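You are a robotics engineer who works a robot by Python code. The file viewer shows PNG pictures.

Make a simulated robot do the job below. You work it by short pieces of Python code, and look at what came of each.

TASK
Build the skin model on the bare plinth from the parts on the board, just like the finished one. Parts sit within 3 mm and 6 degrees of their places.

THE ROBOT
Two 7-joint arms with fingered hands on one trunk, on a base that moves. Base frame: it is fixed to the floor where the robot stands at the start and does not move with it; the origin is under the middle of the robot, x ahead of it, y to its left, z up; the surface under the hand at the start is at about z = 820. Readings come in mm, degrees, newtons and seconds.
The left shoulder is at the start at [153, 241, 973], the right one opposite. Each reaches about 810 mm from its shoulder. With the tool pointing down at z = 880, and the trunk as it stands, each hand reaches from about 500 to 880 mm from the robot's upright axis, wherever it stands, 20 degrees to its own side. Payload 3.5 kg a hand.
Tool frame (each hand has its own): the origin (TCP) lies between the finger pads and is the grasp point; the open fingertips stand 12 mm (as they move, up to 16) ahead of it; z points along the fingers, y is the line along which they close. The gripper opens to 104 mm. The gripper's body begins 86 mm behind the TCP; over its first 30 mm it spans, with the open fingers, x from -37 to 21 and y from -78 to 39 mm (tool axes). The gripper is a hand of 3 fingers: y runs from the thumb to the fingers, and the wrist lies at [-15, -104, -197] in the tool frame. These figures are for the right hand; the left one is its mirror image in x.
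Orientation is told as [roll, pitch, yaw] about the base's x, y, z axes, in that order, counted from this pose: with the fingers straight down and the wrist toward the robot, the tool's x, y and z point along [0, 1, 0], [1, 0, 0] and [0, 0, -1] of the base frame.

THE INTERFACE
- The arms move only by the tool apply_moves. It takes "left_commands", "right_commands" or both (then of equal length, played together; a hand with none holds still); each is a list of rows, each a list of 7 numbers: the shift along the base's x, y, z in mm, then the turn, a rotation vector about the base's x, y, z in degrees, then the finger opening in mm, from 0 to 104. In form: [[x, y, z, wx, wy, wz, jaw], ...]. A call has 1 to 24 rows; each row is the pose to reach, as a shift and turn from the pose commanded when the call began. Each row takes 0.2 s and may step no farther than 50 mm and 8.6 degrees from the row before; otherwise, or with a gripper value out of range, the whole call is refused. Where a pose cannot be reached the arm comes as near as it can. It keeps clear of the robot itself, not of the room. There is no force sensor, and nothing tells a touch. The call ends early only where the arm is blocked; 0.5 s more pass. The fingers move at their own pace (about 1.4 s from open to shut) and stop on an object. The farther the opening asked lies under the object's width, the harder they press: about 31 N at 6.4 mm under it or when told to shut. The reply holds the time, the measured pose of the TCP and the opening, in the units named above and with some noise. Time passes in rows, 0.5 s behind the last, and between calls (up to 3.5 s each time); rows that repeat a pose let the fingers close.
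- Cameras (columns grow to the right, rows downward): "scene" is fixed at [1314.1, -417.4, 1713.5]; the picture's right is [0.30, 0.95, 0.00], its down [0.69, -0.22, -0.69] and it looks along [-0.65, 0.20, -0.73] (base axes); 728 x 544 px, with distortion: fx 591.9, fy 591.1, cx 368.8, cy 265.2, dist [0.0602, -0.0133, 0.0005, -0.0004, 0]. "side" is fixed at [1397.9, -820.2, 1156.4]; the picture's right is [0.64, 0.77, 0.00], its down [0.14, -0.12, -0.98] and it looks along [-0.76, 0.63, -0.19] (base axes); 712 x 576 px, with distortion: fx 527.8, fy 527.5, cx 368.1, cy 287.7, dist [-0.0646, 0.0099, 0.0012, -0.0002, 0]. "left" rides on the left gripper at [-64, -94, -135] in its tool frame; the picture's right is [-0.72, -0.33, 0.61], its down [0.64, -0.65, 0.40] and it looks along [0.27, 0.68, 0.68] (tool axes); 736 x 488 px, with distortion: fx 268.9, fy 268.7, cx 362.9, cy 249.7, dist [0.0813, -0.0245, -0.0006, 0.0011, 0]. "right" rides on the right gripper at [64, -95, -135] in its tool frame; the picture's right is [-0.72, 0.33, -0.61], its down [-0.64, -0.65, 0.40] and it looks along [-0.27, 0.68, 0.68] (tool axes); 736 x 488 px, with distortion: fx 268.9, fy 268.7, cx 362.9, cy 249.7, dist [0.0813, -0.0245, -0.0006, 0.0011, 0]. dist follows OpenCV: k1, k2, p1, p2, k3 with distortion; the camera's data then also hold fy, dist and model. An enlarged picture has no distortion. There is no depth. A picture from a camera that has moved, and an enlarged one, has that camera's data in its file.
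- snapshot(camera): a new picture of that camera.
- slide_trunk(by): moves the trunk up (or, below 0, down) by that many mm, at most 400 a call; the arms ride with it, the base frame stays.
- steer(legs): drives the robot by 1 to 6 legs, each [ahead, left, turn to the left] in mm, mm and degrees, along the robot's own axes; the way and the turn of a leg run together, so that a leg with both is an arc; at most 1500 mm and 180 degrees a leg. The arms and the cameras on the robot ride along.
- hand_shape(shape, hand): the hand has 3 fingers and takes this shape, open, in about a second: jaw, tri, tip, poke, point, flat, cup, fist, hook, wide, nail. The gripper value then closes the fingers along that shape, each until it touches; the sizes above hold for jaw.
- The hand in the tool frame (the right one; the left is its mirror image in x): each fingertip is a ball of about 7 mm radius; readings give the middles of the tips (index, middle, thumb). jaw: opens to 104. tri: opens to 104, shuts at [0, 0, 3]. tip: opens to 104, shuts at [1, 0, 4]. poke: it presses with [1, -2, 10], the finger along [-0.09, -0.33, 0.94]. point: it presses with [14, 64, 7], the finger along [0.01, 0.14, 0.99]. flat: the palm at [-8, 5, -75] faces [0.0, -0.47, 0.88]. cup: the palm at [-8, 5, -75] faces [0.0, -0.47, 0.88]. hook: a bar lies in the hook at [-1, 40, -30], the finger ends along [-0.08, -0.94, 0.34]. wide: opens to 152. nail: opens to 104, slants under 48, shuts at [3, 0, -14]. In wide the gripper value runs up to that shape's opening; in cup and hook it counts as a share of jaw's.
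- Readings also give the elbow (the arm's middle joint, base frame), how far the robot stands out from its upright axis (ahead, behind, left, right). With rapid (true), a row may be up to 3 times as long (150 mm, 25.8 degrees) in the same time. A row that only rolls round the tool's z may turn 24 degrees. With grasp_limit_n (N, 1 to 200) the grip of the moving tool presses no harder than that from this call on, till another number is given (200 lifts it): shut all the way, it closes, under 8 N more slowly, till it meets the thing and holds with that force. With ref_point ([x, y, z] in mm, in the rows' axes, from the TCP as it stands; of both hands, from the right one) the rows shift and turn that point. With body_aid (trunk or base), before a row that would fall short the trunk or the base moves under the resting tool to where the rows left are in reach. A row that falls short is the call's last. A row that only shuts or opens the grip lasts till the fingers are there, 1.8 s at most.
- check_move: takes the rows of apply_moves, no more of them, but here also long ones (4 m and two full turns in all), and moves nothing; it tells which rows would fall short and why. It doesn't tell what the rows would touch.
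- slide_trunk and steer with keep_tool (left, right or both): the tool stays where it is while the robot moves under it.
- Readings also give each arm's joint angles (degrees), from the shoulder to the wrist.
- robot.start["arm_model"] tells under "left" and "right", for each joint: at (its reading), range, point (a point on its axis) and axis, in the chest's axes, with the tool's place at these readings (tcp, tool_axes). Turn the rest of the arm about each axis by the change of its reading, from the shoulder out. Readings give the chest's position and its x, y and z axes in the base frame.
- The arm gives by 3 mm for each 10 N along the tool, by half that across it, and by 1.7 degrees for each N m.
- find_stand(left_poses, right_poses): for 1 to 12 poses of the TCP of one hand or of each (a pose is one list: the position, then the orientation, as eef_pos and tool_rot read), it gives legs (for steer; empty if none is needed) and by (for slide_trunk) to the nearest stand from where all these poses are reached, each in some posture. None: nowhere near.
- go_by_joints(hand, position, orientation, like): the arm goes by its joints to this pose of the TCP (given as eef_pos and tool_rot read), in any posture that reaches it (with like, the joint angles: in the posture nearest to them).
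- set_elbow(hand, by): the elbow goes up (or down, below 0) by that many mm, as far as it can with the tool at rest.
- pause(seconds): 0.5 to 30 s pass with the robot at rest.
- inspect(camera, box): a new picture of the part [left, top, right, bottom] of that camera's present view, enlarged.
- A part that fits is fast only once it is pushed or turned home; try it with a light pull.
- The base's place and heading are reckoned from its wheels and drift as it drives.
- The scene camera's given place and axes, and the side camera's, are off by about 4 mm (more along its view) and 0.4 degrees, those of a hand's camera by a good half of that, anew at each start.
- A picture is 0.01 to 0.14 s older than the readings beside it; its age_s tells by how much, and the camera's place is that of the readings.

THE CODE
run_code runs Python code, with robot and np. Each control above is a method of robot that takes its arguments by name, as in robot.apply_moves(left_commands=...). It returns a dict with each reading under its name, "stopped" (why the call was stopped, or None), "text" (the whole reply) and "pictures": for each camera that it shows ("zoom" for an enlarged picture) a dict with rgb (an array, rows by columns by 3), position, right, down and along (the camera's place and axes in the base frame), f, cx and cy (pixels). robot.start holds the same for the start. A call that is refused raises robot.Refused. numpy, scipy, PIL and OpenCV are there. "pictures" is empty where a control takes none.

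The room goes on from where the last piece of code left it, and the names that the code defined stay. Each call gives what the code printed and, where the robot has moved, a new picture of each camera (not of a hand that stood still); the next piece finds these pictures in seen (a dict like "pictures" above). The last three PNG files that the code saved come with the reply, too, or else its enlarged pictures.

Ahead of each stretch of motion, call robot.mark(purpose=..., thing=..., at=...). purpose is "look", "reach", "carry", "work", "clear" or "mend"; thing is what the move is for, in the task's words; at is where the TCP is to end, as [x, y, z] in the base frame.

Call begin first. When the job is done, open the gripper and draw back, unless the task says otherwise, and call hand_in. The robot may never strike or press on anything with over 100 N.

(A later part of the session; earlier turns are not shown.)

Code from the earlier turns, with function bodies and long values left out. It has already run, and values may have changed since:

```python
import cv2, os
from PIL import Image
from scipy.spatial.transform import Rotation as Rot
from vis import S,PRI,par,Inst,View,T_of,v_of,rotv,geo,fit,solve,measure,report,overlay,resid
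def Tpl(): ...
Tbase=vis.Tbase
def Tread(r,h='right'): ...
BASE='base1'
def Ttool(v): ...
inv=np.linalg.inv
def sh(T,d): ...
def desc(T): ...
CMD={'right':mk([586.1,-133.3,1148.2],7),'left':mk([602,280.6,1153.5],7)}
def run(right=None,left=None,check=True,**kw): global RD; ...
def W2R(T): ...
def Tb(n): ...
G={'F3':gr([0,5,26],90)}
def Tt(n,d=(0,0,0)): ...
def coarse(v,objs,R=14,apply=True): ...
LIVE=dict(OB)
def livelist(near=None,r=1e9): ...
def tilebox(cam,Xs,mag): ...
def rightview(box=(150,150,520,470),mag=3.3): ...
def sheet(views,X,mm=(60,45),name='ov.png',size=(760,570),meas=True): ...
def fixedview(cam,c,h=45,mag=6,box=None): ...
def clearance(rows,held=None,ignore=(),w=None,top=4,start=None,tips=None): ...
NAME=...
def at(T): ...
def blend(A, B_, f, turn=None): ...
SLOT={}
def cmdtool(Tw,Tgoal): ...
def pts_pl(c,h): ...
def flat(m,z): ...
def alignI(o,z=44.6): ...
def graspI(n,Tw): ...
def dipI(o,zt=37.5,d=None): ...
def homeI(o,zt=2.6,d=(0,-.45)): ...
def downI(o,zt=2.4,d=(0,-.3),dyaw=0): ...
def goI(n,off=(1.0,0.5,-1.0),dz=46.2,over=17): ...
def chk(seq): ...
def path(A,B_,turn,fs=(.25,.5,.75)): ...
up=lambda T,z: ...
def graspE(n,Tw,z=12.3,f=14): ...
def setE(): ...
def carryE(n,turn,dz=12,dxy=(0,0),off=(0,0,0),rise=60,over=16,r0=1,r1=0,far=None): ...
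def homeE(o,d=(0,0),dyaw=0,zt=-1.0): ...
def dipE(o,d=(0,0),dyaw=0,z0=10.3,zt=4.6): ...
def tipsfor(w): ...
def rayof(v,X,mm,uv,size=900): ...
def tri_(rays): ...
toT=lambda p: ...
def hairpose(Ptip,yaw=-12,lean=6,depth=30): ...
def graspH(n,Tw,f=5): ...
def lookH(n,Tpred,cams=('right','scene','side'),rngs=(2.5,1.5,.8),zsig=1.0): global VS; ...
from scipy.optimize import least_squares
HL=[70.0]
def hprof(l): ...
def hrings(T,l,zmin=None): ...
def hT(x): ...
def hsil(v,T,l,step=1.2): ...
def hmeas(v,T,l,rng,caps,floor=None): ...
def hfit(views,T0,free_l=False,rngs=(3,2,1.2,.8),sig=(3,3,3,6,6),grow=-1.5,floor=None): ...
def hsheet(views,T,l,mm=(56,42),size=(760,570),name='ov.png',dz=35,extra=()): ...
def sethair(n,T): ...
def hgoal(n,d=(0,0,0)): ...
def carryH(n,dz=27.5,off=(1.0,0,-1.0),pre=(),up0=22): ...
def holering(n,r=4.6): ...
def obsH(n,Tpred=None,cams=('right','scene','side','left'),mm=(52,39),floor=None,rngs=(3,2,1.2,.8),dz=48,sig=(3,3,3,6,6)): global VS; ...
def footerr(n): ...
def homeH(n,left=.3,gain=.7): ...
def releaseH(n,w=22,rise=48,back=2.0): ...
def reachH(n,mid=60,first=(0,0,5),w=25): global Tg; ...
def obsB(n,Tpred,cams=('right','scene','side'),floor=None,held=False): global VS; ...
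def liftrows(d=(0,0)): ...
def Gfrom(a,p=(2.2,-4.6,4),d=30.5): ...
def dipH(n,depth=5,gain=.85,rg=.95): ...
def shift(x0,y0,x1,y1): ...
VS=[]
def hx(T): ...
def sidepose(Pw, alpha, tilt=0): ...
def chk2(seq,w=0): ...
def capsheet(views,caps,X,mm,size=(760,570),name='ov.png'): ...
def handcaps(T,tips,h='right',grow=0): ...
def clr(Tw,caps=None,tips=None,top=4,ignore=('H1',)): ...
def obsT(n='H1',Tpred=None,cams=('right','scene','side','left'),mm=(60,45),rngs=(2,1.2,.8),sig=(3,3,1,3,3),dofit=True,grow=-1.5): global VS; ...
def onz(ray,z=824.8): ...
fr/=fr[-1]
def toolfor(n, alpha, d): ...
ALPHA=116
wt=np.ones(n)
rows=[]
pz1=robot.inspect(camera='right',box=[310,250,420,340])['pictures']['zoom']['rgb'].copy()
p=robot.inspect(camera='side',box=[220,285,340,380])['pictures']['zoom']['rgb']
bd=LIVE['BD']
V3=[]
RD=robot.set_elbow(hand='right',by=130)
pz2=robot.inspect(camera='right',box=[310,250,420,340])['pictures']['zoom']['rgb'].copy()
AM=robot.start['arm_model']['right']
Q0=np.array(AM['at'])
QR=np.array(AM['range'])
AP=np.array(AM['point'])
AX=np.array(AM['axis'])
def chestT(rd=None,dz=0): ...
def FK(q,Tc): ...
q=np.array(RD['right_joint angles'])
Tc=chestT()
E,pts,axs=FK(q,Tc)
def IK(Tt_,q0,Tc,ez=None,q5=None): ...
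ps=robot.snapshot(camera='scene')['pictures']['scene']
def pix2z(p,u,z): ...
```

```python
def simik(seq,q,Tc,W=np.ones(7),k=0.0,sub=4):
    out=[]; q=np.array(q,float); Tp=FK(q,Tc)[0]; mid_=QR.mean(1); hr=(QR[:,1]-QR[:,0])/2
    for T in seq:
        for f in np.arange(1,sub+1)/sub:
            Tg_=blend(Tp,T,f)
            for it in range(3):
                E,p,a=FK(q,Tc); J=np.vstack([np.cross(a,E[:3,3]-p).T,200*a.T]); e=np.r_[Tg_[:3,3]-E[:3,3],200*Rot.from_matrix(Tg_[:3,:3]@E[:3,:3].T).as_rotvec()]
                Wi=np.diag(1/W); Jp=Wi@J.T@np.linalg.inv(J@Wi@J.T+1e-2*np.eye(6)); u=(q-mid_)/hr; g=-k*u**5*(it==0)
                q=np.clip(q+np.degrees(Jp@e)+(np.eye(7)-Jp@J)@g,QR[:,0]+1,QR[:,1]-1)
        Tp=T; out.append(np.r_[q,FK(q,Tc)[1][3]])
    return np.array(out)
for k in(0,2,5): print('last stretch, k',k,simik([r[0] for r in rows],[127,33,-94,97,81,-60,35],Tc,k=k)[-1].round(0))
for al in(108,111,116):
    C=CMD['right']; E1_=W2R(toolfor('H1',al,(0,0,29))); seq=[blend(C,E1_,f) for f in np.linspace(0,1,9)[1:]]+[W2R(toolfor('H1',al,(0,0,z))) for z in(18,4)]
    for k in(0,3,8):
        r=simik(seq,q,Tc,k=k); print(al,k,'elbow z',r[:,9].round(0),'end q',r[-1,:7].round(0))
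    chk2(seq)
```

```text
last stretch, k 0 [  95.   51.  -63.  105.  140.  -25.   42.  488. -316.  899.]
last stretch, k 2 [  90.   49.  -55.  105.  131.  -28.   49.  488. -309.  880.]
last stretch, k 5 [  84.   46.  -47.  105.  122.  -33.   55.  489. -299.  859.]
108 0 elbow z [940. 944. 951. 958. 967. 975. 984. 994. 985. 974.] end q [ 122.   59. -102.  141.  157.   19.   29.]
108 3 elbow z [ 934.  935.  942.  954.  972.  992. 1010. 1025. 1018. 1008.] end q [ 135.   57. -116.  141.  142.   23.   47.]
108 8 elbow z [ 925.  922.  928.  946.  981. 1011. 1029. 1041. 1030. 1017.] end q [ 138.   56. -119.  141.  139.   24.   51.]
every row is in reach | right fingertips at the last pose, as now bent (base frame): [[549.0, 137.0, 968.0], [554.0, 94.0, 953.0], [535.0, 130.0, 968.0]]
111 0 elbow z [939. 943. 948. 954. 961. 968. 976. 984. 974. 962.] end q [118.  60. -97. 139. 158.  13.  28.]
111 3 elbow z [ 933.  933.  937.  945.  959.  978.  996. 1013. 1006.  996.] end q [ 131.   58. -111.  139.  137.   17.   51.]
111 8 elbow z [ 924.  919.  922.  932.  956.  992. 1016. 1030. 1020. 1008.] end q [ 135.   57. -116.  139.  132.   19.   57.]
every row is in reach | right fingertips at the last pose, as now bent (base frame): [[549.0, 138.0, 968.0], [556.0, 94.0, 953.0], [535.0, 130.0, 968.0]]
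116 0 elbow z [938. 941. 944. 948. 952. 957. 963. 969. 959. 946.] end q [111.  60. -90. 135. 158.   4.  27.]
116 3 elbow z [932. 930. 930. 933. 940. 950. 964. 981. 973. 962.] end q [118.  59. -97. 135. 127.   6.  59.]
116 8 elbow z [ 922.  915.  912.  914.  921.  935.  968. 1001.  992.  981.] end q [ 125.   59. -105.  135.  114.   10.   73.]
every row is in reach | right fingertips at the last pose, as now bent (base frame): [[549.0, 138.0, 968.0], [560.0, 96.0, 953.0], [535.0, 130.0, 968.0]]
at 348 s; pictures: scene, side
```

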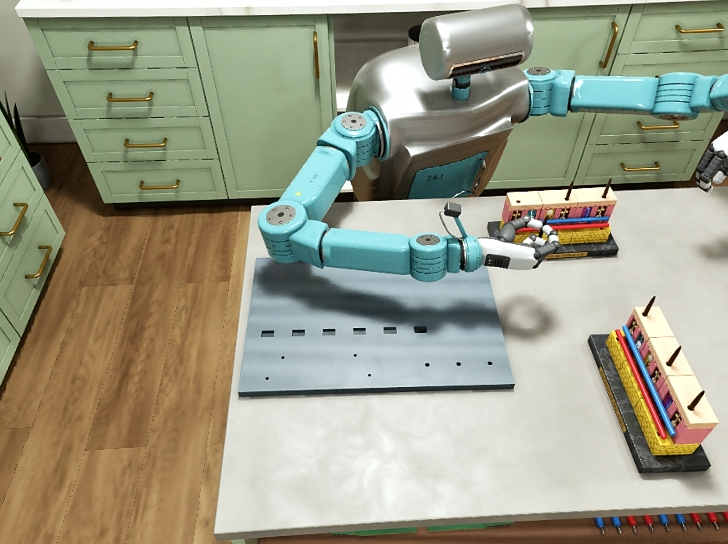

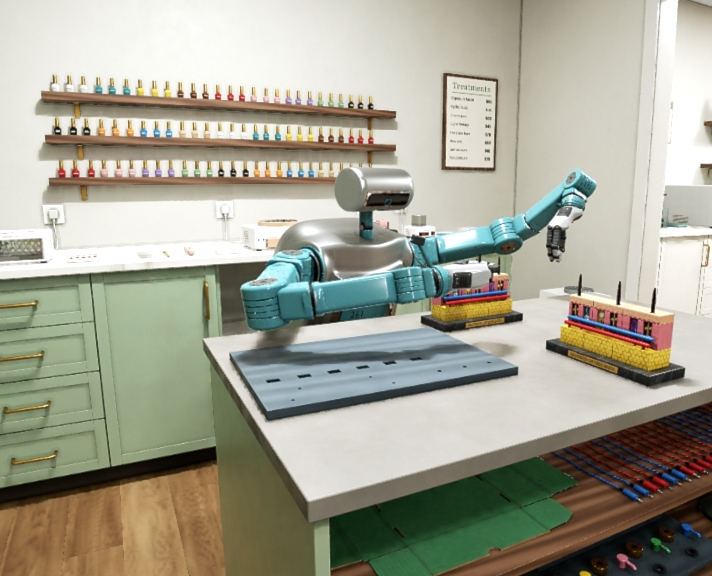

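```python
def obsN(n='H1',Tpred=None,cams=('right','scene','side','left'),mm=(52,39),rngs=(2.5,1.5,1,.8),dz=42,floor=True,sig=(2,2,2,3,3)):
    global VS
    Tq=Tbase(BASE)@Tread(RD,'right')@inv(G[n]) if Tpred is None else Tpred; sethair(n,Tq); c=Tq[:3,3]-[0,0,45]; VS=[]
    for cam in cams:
        if cam=='right':
            v=rightview((150,150,520,488),3.3); v.insts=[x for x in livelist(c,300) if x.name!=n]; print('coarse',coarse(v,v.insts,R=10))
        else:
            m=6 if cam!='left' else 5; v=fixedview(cam,c,mag=m,box=tilebox(cam,pts_pl((inv(Tpl())@np.r_[c-[0,0,15],1])[:3],(55,45,65)),m)); v.insts=[x for x in v.insts if x.name!=n]
        VS.append(v)
    fit(VS,[v.loc[1] for v in VS],(2,1.2,.7)); report(VS); Tw=Ttool(VS[0]); print('cam noise',S[VS[0].loc[1]])
    if Tpred is None: Tq=Tw@inv(G[n])
    Etop=Tt(SLOT[n],(0,0,-47))[2,3]
    Th,l=hfit(VS,hT(hx(Tq)),rngs=rngs,floor=Etop+.8 if floor else None,sig=sig,grow=-1); o=sethair(n,Th); g=hgoal(n)[:3,3]; Rp=Tpl()[:3,:3]; a=Th[:3,2]; foot=Th[:3,3]-a*HL[0]
    print(n,'tip err',(Th[:3,3]-g)@Rp,'foot vs hole top',(foot-g+[0,0,47])@Rp,'tilt',np.degrees(a@Rp)[:2])
    Hh=inv(Tw)@Th; print('tip in tool',Hh[:3,3],'axis',Hh[:3,2],'at pinch',Hh[:3,3]+Hh[:3,2]*(3.5-Hh[0,3])/Hh[0,2],'tool-cmd',W2R(Tw)[:3,3]-CMD['right'][:3,3])
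    hsheet(VS,Th,l,mm,dz=dz,extra=[holering(n)]); return o,Tw
o,Tw=obsN(floor=False,dz=35)
```

```text
coarse (array([5., 8.]), np.float64(1.7604133877516162))
r654 F1:3/0.31 F2:16/0.08 F3:11/0.40 D1:5/0.03 D2:21/0.07 D3:20/0.09 E1:5/0.02 E2:29/0.03 E3:32/0.10 Ip:5/0.19 Ia:4/0.36 Iy:5/0.17 Ib:4/0.15 It:2/0.42 H2:11/0.06 H3:11/0.04 Vb:40/0.05 Vr:39/0.13 PL:6/0.45
sc655 F1:6/0.18 F2:10/0.24 D1:23/0.11 D2:19/0.09 E1:36/0.09 E2:23/0.03 E3:12/0.03 Ip:4/0.56 H2:2/0.01 Vb:32/0.09 Vr:30/0.02 PL:13/0.15 BD:1/0.03
si656 F1:43/0.33 F2:22/0.37 D1:9/0.98 D2:8/0.13 E3:8/0.19 Ip:2/1.26 Ia:5/0.12 H2:2/0.17 H3:2/0.17 Vb:47/0.29 Vr:56/0.07 PL:26/0.25
l657 H2:6/0.33 H3:5/0.12 BD:39/0.07
cam noise [-1.97 -0.51  1.69 -0.11 -0.02  0.07]
hair pts [41, 54, 36, 126] med res mm 0.23 x [ 668.31  109.59 1020.43   -1.87    1.02   70.  ] sd [0.06 0.1  0.12 0.22 0.1  0.01]
H1 tip err [   2.86 -130.29   32.53] foot vs hole top [   0.35 -129.58    9.58] tilt [ 2.04 -0.6 ]
tip in tool [26.85 -5.68 -7.97] axis [ 0.99 -0.05  0.1 ] at pinch [  3.5   -4.52 -10.38] tool-cmd [1.41 0.99 2.26]
at 348 s; pictures: ov.png
```

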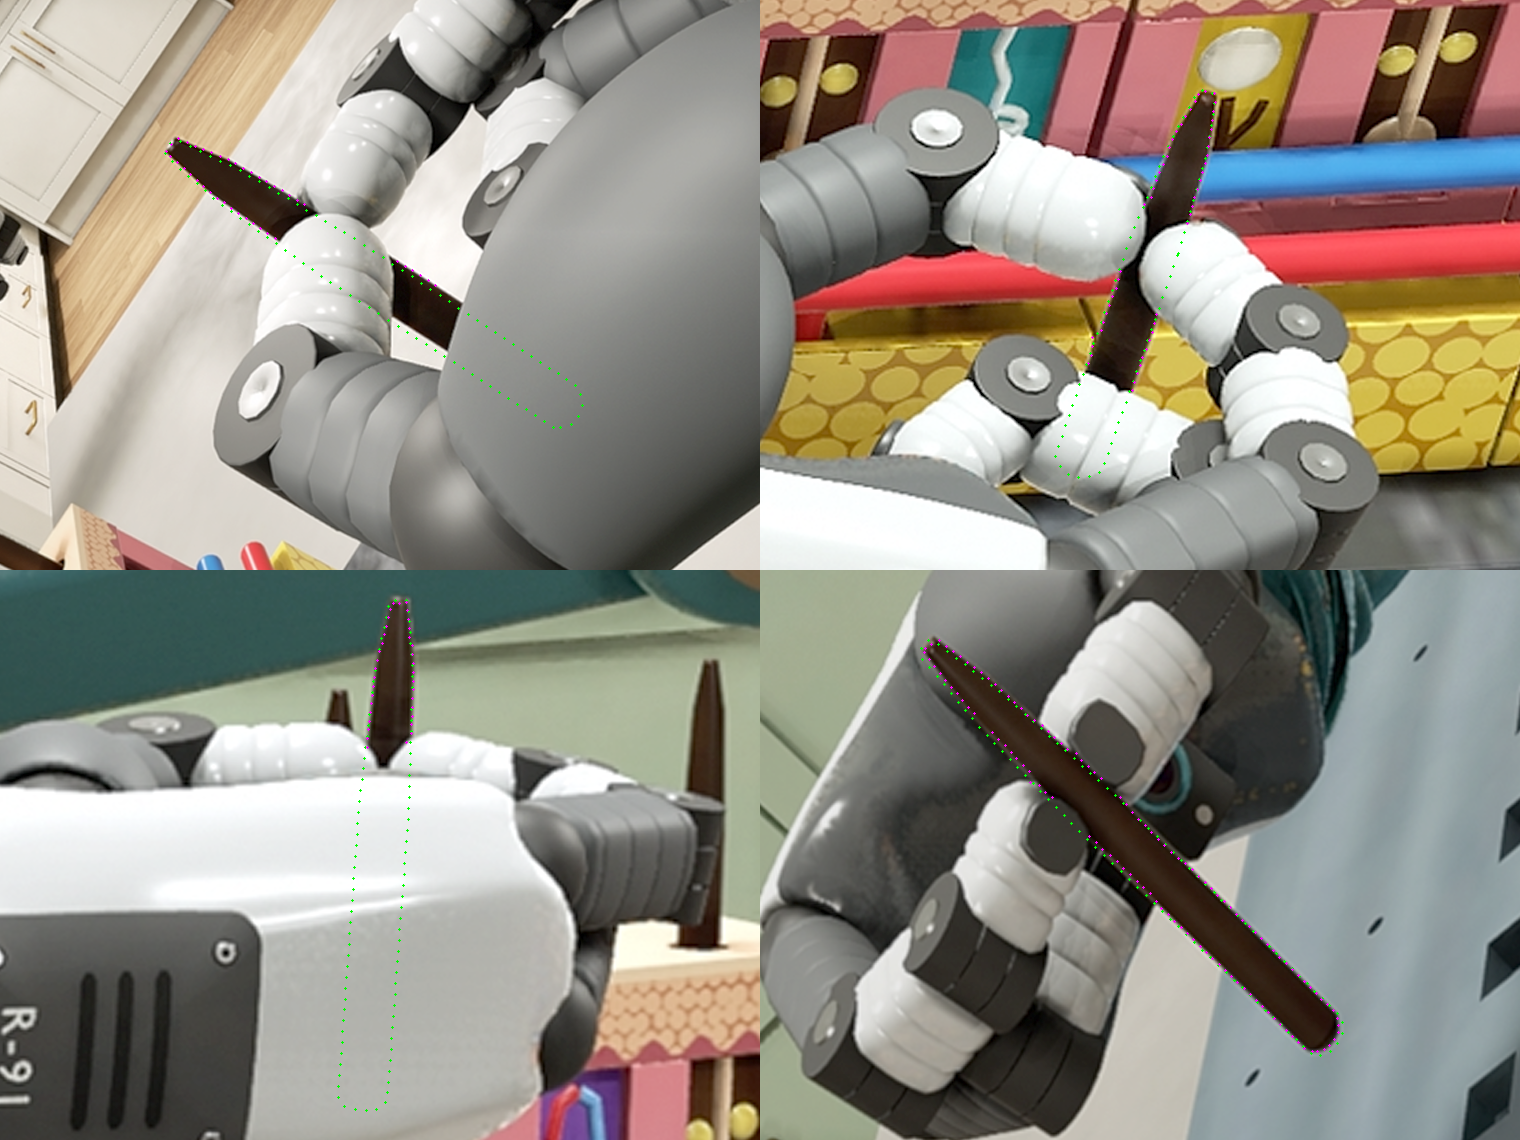

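```python
G['H1']=inv(LIVE['H1'].T())@Tw; ALPHA=112
C=CMD['right']; E1_=cmdtool(Tw,toolfor('H1',ALPHA,(0,0,28.5)))
wt=np.array([.3,.65,.95,1,1,1,.8,.5,.25,.08]); fr=np.cumsum(wt)/wt.sum(); rows=[(up(blend(C,E1_,f),5*np.sin(np.pi*f**1.6)),0) for f in fr]
cl=clearance(rows,held=('H1',G['H1']),w=0,tips=RD['right_fingertips'],top=5); print(simik([r[0] for r in rows],RD['right_joint angles'],chestT())[:,9].round(0))
run(rows); print(RD['right_fingertips'],RD['right_elbow']); o,Tw=obsN()
```

```text
Traceback (most recent call last):
  File "code196", line 3, in <module>
    wt=np.array([.3,.65,.95,1,1,1,.8,.5,.25,.08]); fr=np.cumsum(wt)/wt.sum(); rows=[(up(blend(C,E1_,f),5*np.sin(np.pi*f**1.6)),0) for f in fr]
                                                                                        ~~~~~^^^^^^^^^
  File "code35", line 34, in blend
    if turn is None: T[:3,:3]=Slerp([0,1],Rot.from_matrix([A[:3,:3],B_[:3,:3]]))([f]).as_matrix()[0]
                              ~~~~~~~~~~~~~~~~~~~~~~~~~~~~~~~~~~~~~~~~~~~~~~~~~~^^^^^
ValueError: Interpolation times must be within the range [0, 1], both inclusive.
at 348 s; pictures: none, as the robot has not moved
```

```python
fr=np.clip(np.cumsum(wt)/wt.sum(),0,1); rows=[(up(blend(C,E1_,f),5*np.sin(np.pi*f**1.6)),0) for f in fr]
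cl=clearance(rows,held=('H1',G['H1']),w=0,tips=RD['right_fingertips'],top=5); print(simik([r[0] for r in rows],RD['right_joint angles'],chestT())[:,9].round(0))
assert cl[0][1][0]>3
run(rows); print(RD['right_fingertips'],RD['right_elbow']); o,Tw=obsN()
```

```text
clearance [('part-E1', 4.9, 10), ('part-Ic', 13.0, 10), ('part-D1', 21.9, 10), ('part-It', 23.5, 10), ('hand-E1', 32.6, 10)]
[937. 938. 941. 946. 951. 956. 959. 961. 961. 961.]
cmd [538.32 146.94 987.85  95.82   2.68  22.08] rows 10
right t 350.7 pos [539.8 147.6 987.3] rot [96.   2.7 22. ] w 0.6 q [ 124.   60. -101.  138.  144.   13.   45.] chest z 961.0
[[4.0, 4.4, -12.7], [-8.3, -3.0, -57.2], [3.3, -11.0, -14.7]] [460.2, -344.7, 982.0]
coarse (array([ 9., 10.]), np.float64(1.844013633517695))
r660 F1:8/0.02 D1:14/0.08 E1:1/0.11 E2:3/0.34 E3:8/0.06 H3:4/0.22 Vb:2/0.29 Vr:1/0.06 PL:5/0.02
sc661 F1:22/0.08 F2:8/0.68 F3:2/0.35 D1:10/0.09 D2:17/0.13 D3:2/0.13 E1:5/0.43 E2:30/0.02 E3:4/0.02 H2:10/0.03 Vb:36/0.10 Vr:37/0.03 PL:4/0.75
si662 F1:41/0.32 F2:16/0.49 F3:14/0.33 D1:42/0.13 D2:22/0.08 D3:17/0.15 E1:15/0.07 E2:23/0.09 E3:23/0.11 H2:8/0.06 H3:8/0.05 Vb:49/0.36 Vr:46/0.11 PL:3/0.04
l663 F1:14/0.15 F2:8/0.20 D1:22/0.10 D2:16/0.18 D3:6/0.05 E1:39/0.09 E2:27/0.10 E3:13/0.07 H2:12/0.06 H3:10/0.10 PL:5/0.04 BD:24/0.05
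cam noise [-0.75 -0.72  2.36 -0.04  0.08  0.03]
hair pts [44, 53, 36, 113] med res mm 0.13 x [ 540.57  138.12 1015.93   -1.85   -0.68   70.  ] sd [0.04 0.07 0.12 0.18 0.07 0.01]
H1 tip err [ 2.2  0.6 28.1] foot vs hole top [ 0.19 -0.7   5.14] tilt [1.64 1.05]
tip in tool [27.03 -5.2  -7.22] axis [ 0.99 -0.04  0.14] at pinch [  3.5   -4.13 -10.53] tool-cmd [1.26 2.32 1.71]
at 351 s; pictures: scene, right, side, ov.png
```

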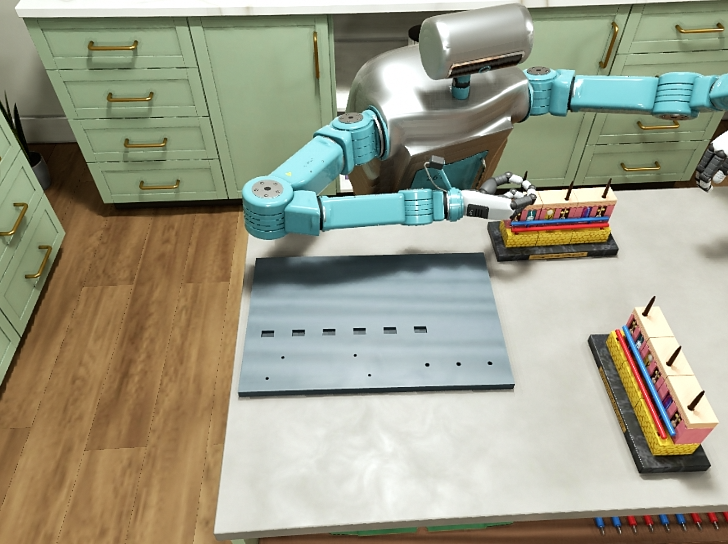

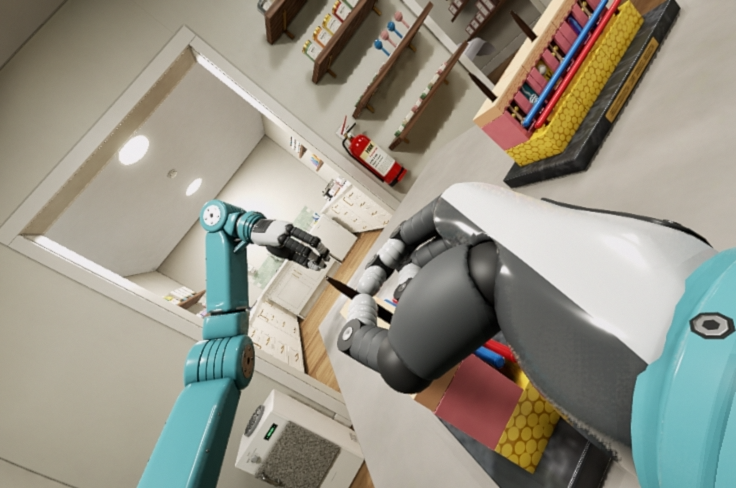

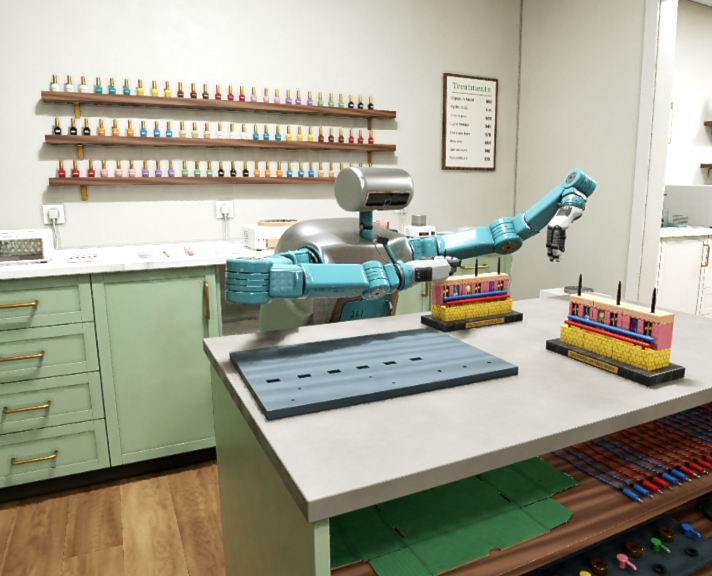

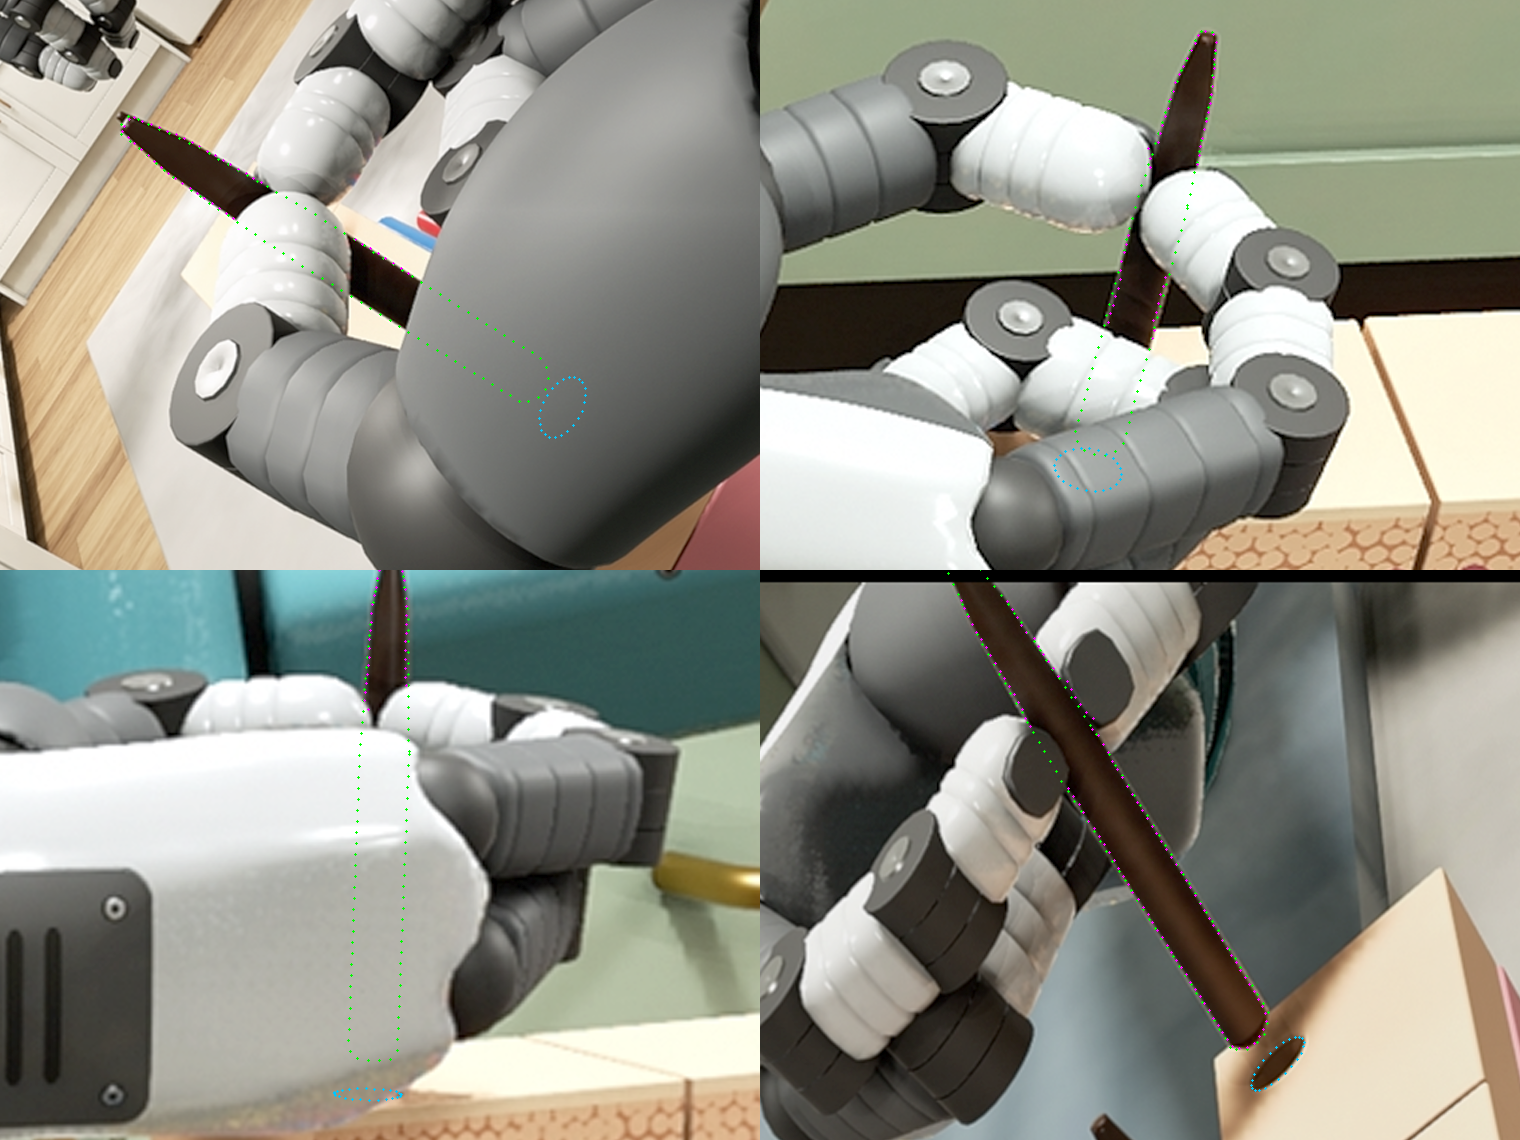

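```python
G['H1']=inv(LIVE['H1'].T())@Tw
dipH('H1',depth=6,rg=.75); print(RD['right_elbow'])
G['H1']=G['H1']; o,Tw=obsN(dz=36)
```

```text
cmd [538.09 145.89 976.98  97.3    2.63  22.15] rows 5
right t 352.1 pos [538.8 145.5 976.3] rot [97.3  2.5 22. ] w 0.6 q [118.  60. -98. 138. 139.  14.  46.] chest z 961.0
[[4.0, 4.4, -12.7], [-8.3, -3.0, -57.2], [3.3, -11.0, -14.7]]
[460.9, -347.3, 963.8]
coarse (array([9., 6.]), np.float64(2.4625418681475515))
r666 F1:9/0.01 D1:12/0.08 E2:2/0.03 E3:12/0.17 H2:4/0.20 H3:5/0.07 Vb:4/0.16 Vr:2/0.58 PL:6/0.02
sc667 F1:21/0.10 F2:9/0.61 F3:3/0.06 D1:7/0.12 D2:17/0.10 E1:15/0.24 E2:30/0.04 E3:2/0.03 H2:10/0.04 Vb:30/0.09 Vr:35/0.04 PL:3/0.82
si668 F1:46/0.34 F2:16/0.50 F3:13/0.29 D1:34/0.13 D2:22/0.11 D3:14/0.10 E1:4/0.06 E2:23/0.08 E3:22/0.10 H2:8/0.07 H3:8/0.03 Vb:47/0.21 Vr:44/0.10 PL:7/0.17
l669 F1:14/0.14 F2:9/0.18 F3:1/0.08 D1:22/0.09 D2:16/0.16 D3:7/0.05 E1:37/0.09 E2:27/0.08 E3:18/0.07 H2:12/0.06 H3:12/0.07 PL:11/0.07 BD:12/0.13
cam noise [-1.48 -0.36  0.71 -0.05  0.01 -0.04]
hair pts [42, 54, 36, 110] med res mm 0.12 x [ 539.61  136.01 1004.1    -0.41   -0.4    70.  ] sd [0.04 0.07 0.1  0.16 0.07 0.01]
H1 tip err [-0.07  1.07 16.27] foot vs hole top [-0.44  0.49 -6.73] tilt [0.3  0.45]
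tip in tool [26.48 -5.02 -7.1 ] axis [ 0.99 -0.05  0.14] at pinch [  3.5   -3.93 -10.3 ] tool-cmd [0.28 1.64 1.56]
at 352 s; pictures: scene, right, side, ov.png
```

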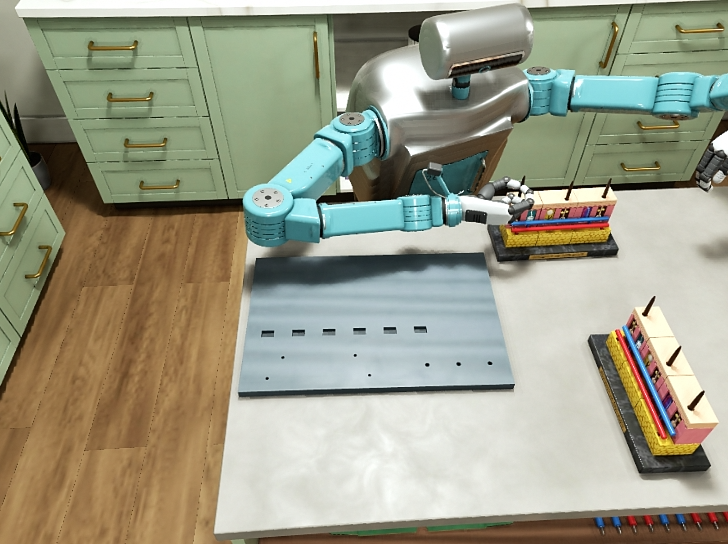

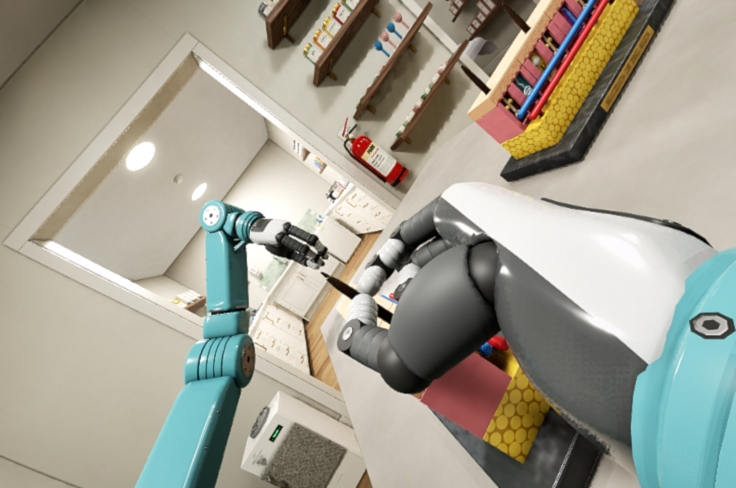

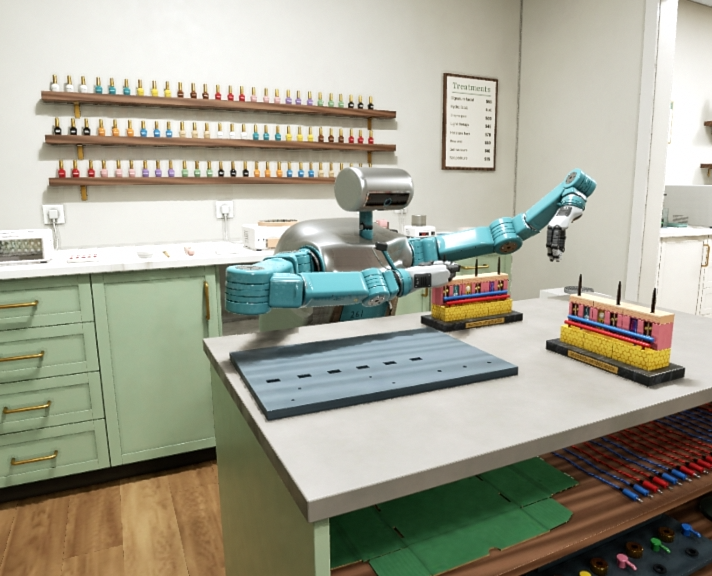

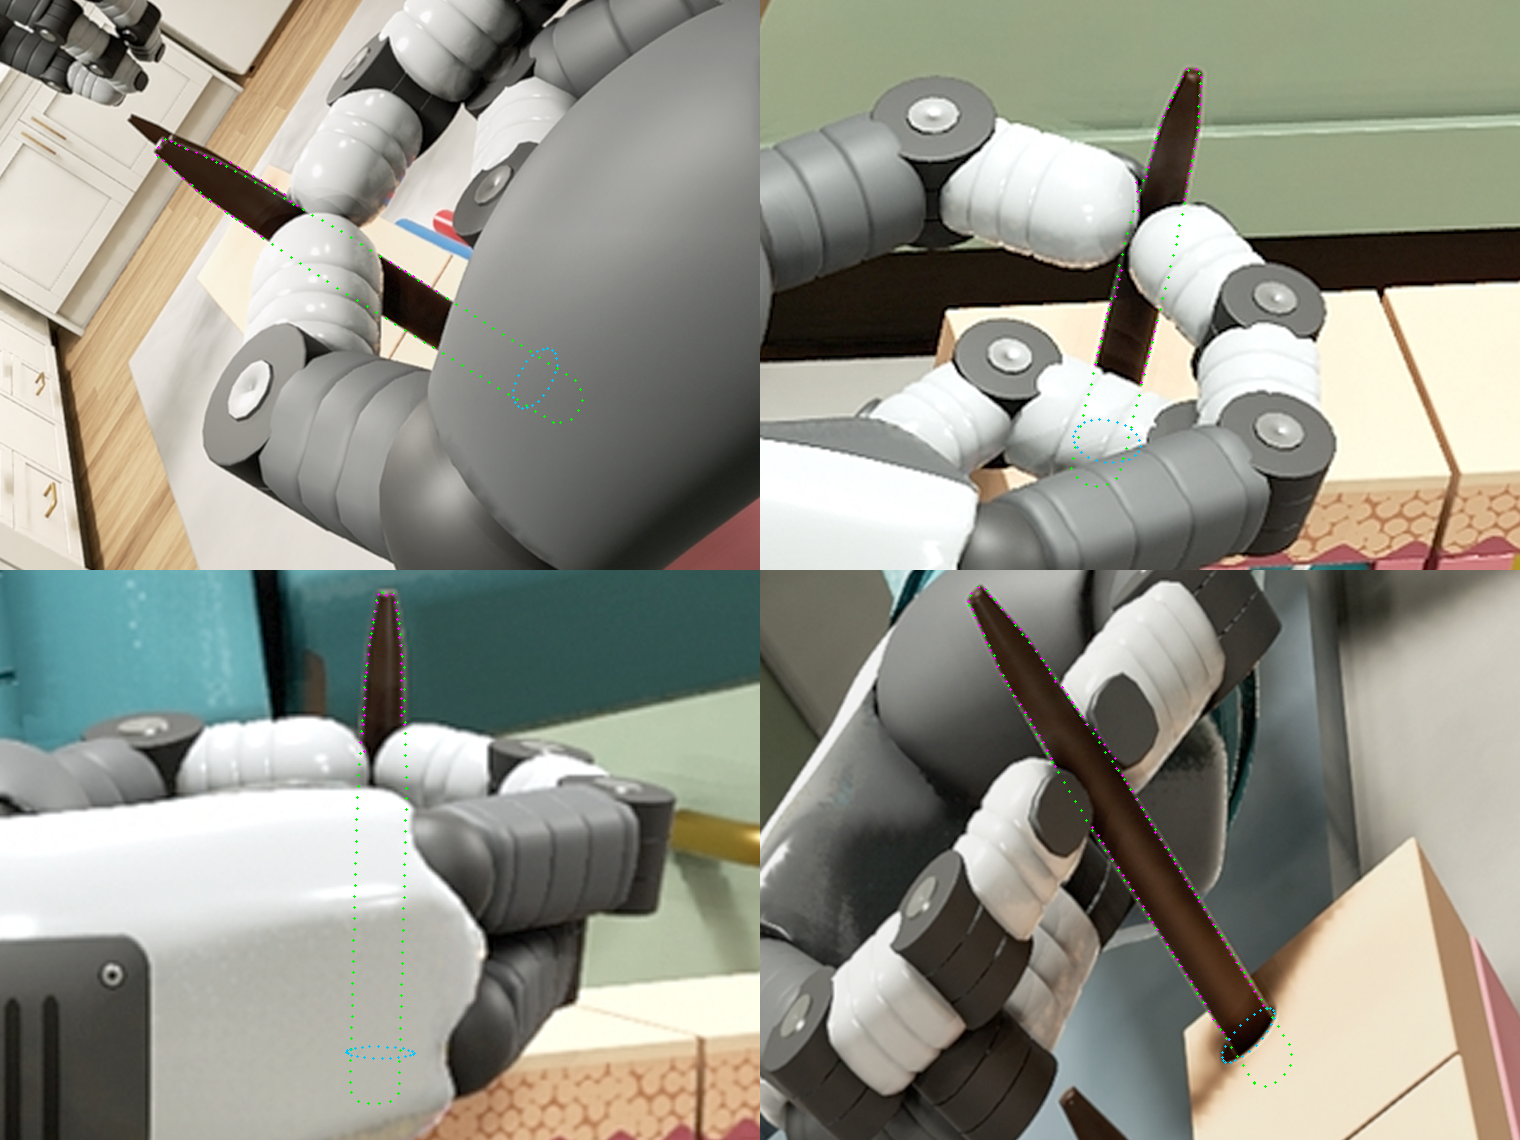

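```python
Th=LIVE['H1'].T(); X=Th[:3,3]-Th[:3,2]*36; Pi=inv(Tpl())
hub=tri_([rayof(VS[0],X,(52,39),(494,186),760),rayof(VS[1],X,(52,39),(248,355),760)]); print('DIP hub top: tool',(inv(Tw)@np.r_[hub,1])[:3],'plinth',(Pi@np.r_[hub,1])[:3])
hb=(inv(Tw)@np.r_[hub,1])[:3]; a=np.linspace(0,6.28,24); ring=np.c_[0*a,np.cos(a),np.sin(a)]
lo=(hb+[-15.5,0,0]+7.5*ring)@Tw[:3,:3].T+Tw[:3,3]; hi=(hb+7.5*ring)@Tw[:3,:3].T+Tw[:3,3]
pip=np.array([-4,30,-32.]); lo2=(pip+[-17,0,0]+8.5*ring)@Tw[:3,:3].T+Tw[:3,3]
for nm,R_ in(('DIP',lo),('PIP',lo2)):
    Q=R_@Pi[:3,:3].T+Pi[:3,3]; print(nm,'min',Q.min(0),'max',Q.max(0))
hsheet(VS,Th,70,(52,39),dz=36,extra=[lo,hi,lo2])
```

```text
DIP hub top: tool [ -1.63  -2.74 -40.56] plinth [-113.79  -16.29  128.79]
DIP min [-120.    -22.04  112.42] max [-105.11   -7.16  114.46]
PIP min [-94.98 -44.62 108.14] max [-78.11 -27.76 110.45]
at 352 s; pictures: ov.png
```

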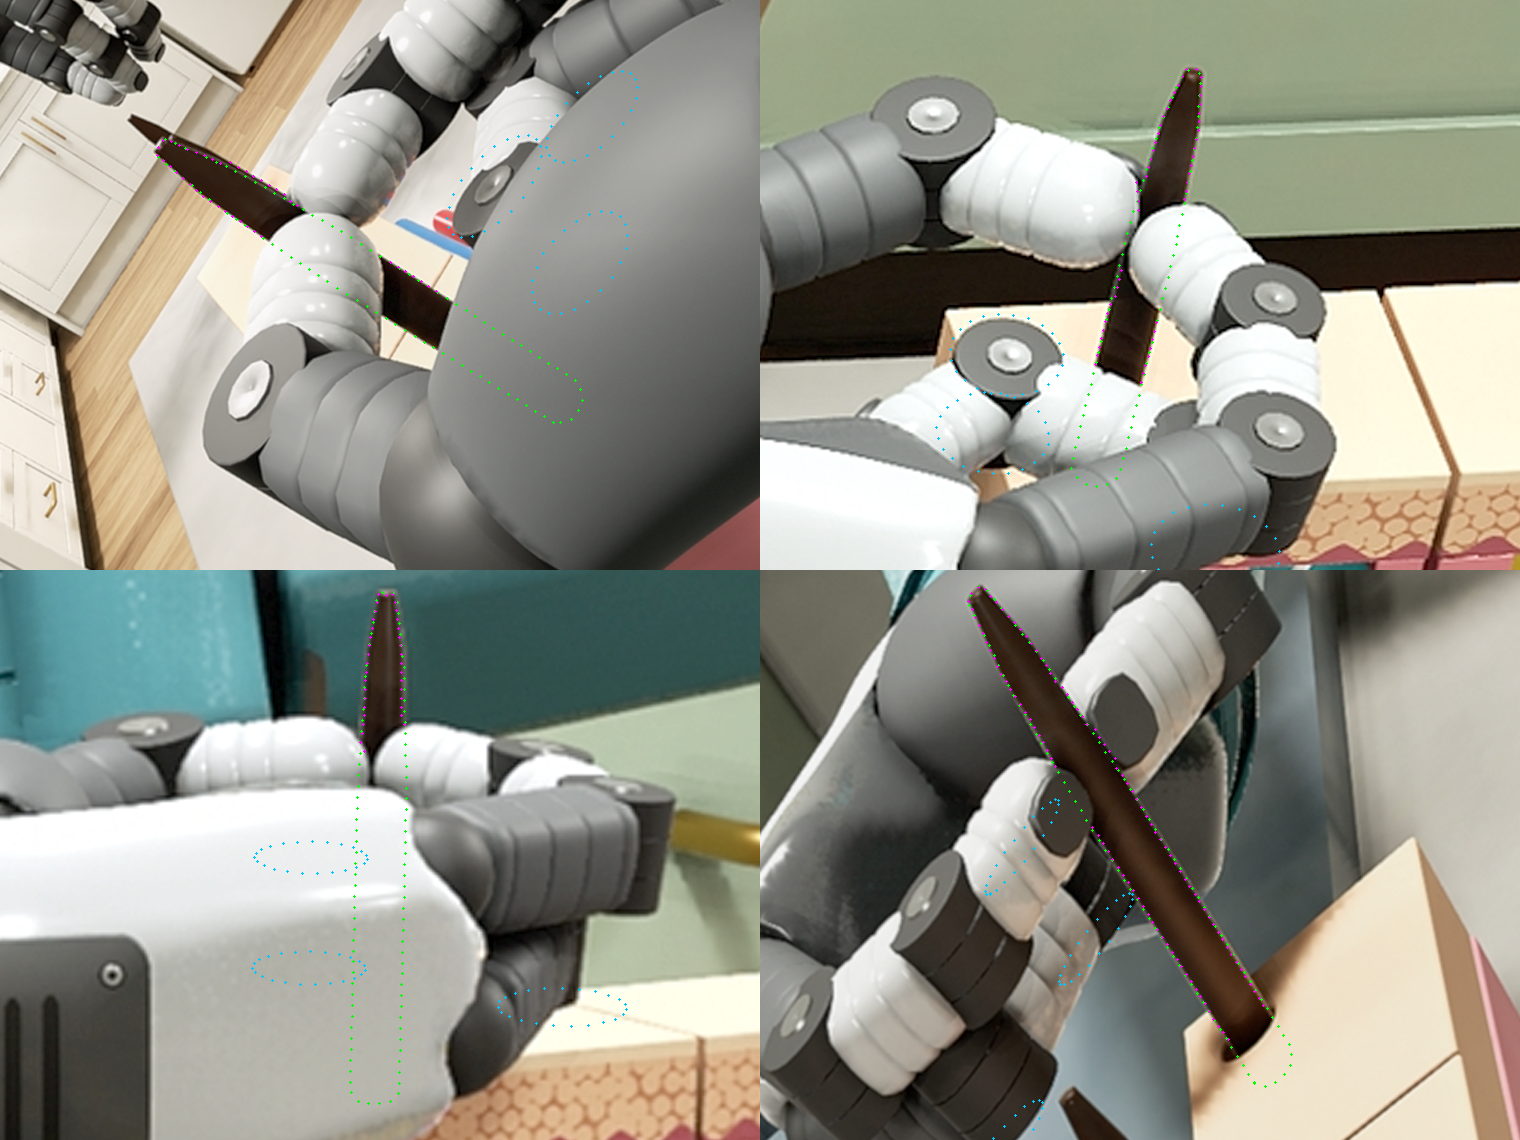

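```python
G['H1']=inv(LIVE['H1'].T())@Tw
e=footerr('H1'); d=Tbase(BASE)[:3,:3].T@np.r_[-.7*e[:2],0]; C=CMD['right']
run([(sh(C,d*a+[0,0,-11.5*b]),0) for a,b in((.7,.16),(1,.42),(1,.7),(1,.9),(1,1))]); print(RD['right_fingertips'],RD['right_elbow'])
o,Tw=obsN(dz=32)
```

```text
cmd [538.5  146.1  965.48  97.3    2.63  22.15] rows 5
right t 353.2 pos [540.2 145.6 964.4] rot [97.3  2.5 22. ] w 0.6 q [115.  60. -97. 138. 136.  14.  46.] chest z 960.9
[[4.0, 4.4, -12.7], [-8.3, -3.0, -57.2], [3.3, -11.0, -14.7]] [462.1, -345.9, 952.5]
coarse (array([ 7., -1.]), np.float64(1.8771503065551693))
r672 F1:11/0.03 D1:8/0.04 E1:2/0.04 E2:4/0.24 E3:18/0.11 H2:7/0.39 H3:5/0.06 Vb:4/0.04 Vr:5/0.77 PL:6/0.02
sc673 F1:27/0.09 F2:16/0.20 F3:3/0.06 D1:8/0.18 D2:17/0.09 E1:18/0.17 E2:30/0.03 E3:1/0.05 H2:10/0.05 Vb:25/0.08 Vr:32/0.06 PL:3/0.88
si674 F1:46/0.31 F2:16/0.46 F3:14/0.33 D1:23/0.08 D2:22/0.08 D3:17/0.07 E2:21/0.10 E3:23/0.10 H2:8/0.13 H3:8/0.07 Vb:49/0.26 Vr:46/0.11 PL:17/0.29 BD:6/0.46
l675 F1:14/0.13 F2:11/0.15 F3:2/0.24 D1:22/0.08 D2:16/0.15 D3:9/0.03 E1:38/0.09 E2:27/0.09 E3:26/0.08 H2:12/0.05 H3:12/0.06 PL:17/0.04 BD:10/0.15
cam noise [-3.    0.07  0.26 -0.07 -0.04  0.02]
hair pts [43, 52, 36, 87] med res mm 0.13 x [540.72 136.57 992.39  -0.59  -0.15  70.  ] sd [0.04 0.07 0.11 0.17 0.1  0.01]
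H1 tip err [0.73 0.11 4.56] foot vs hole top [  0.07  -0.22 -18.44] tilt [0.54 0.25]
tip in tool [26.33 -5.   -7.08] axis [ 0.99 -0.04  0.14] at pinch [  3.5   -4.01 -10.27] tool-cmd [0.95 1.9  1.48]
at 353 s; pictures: scene, right, side, ov.png
```

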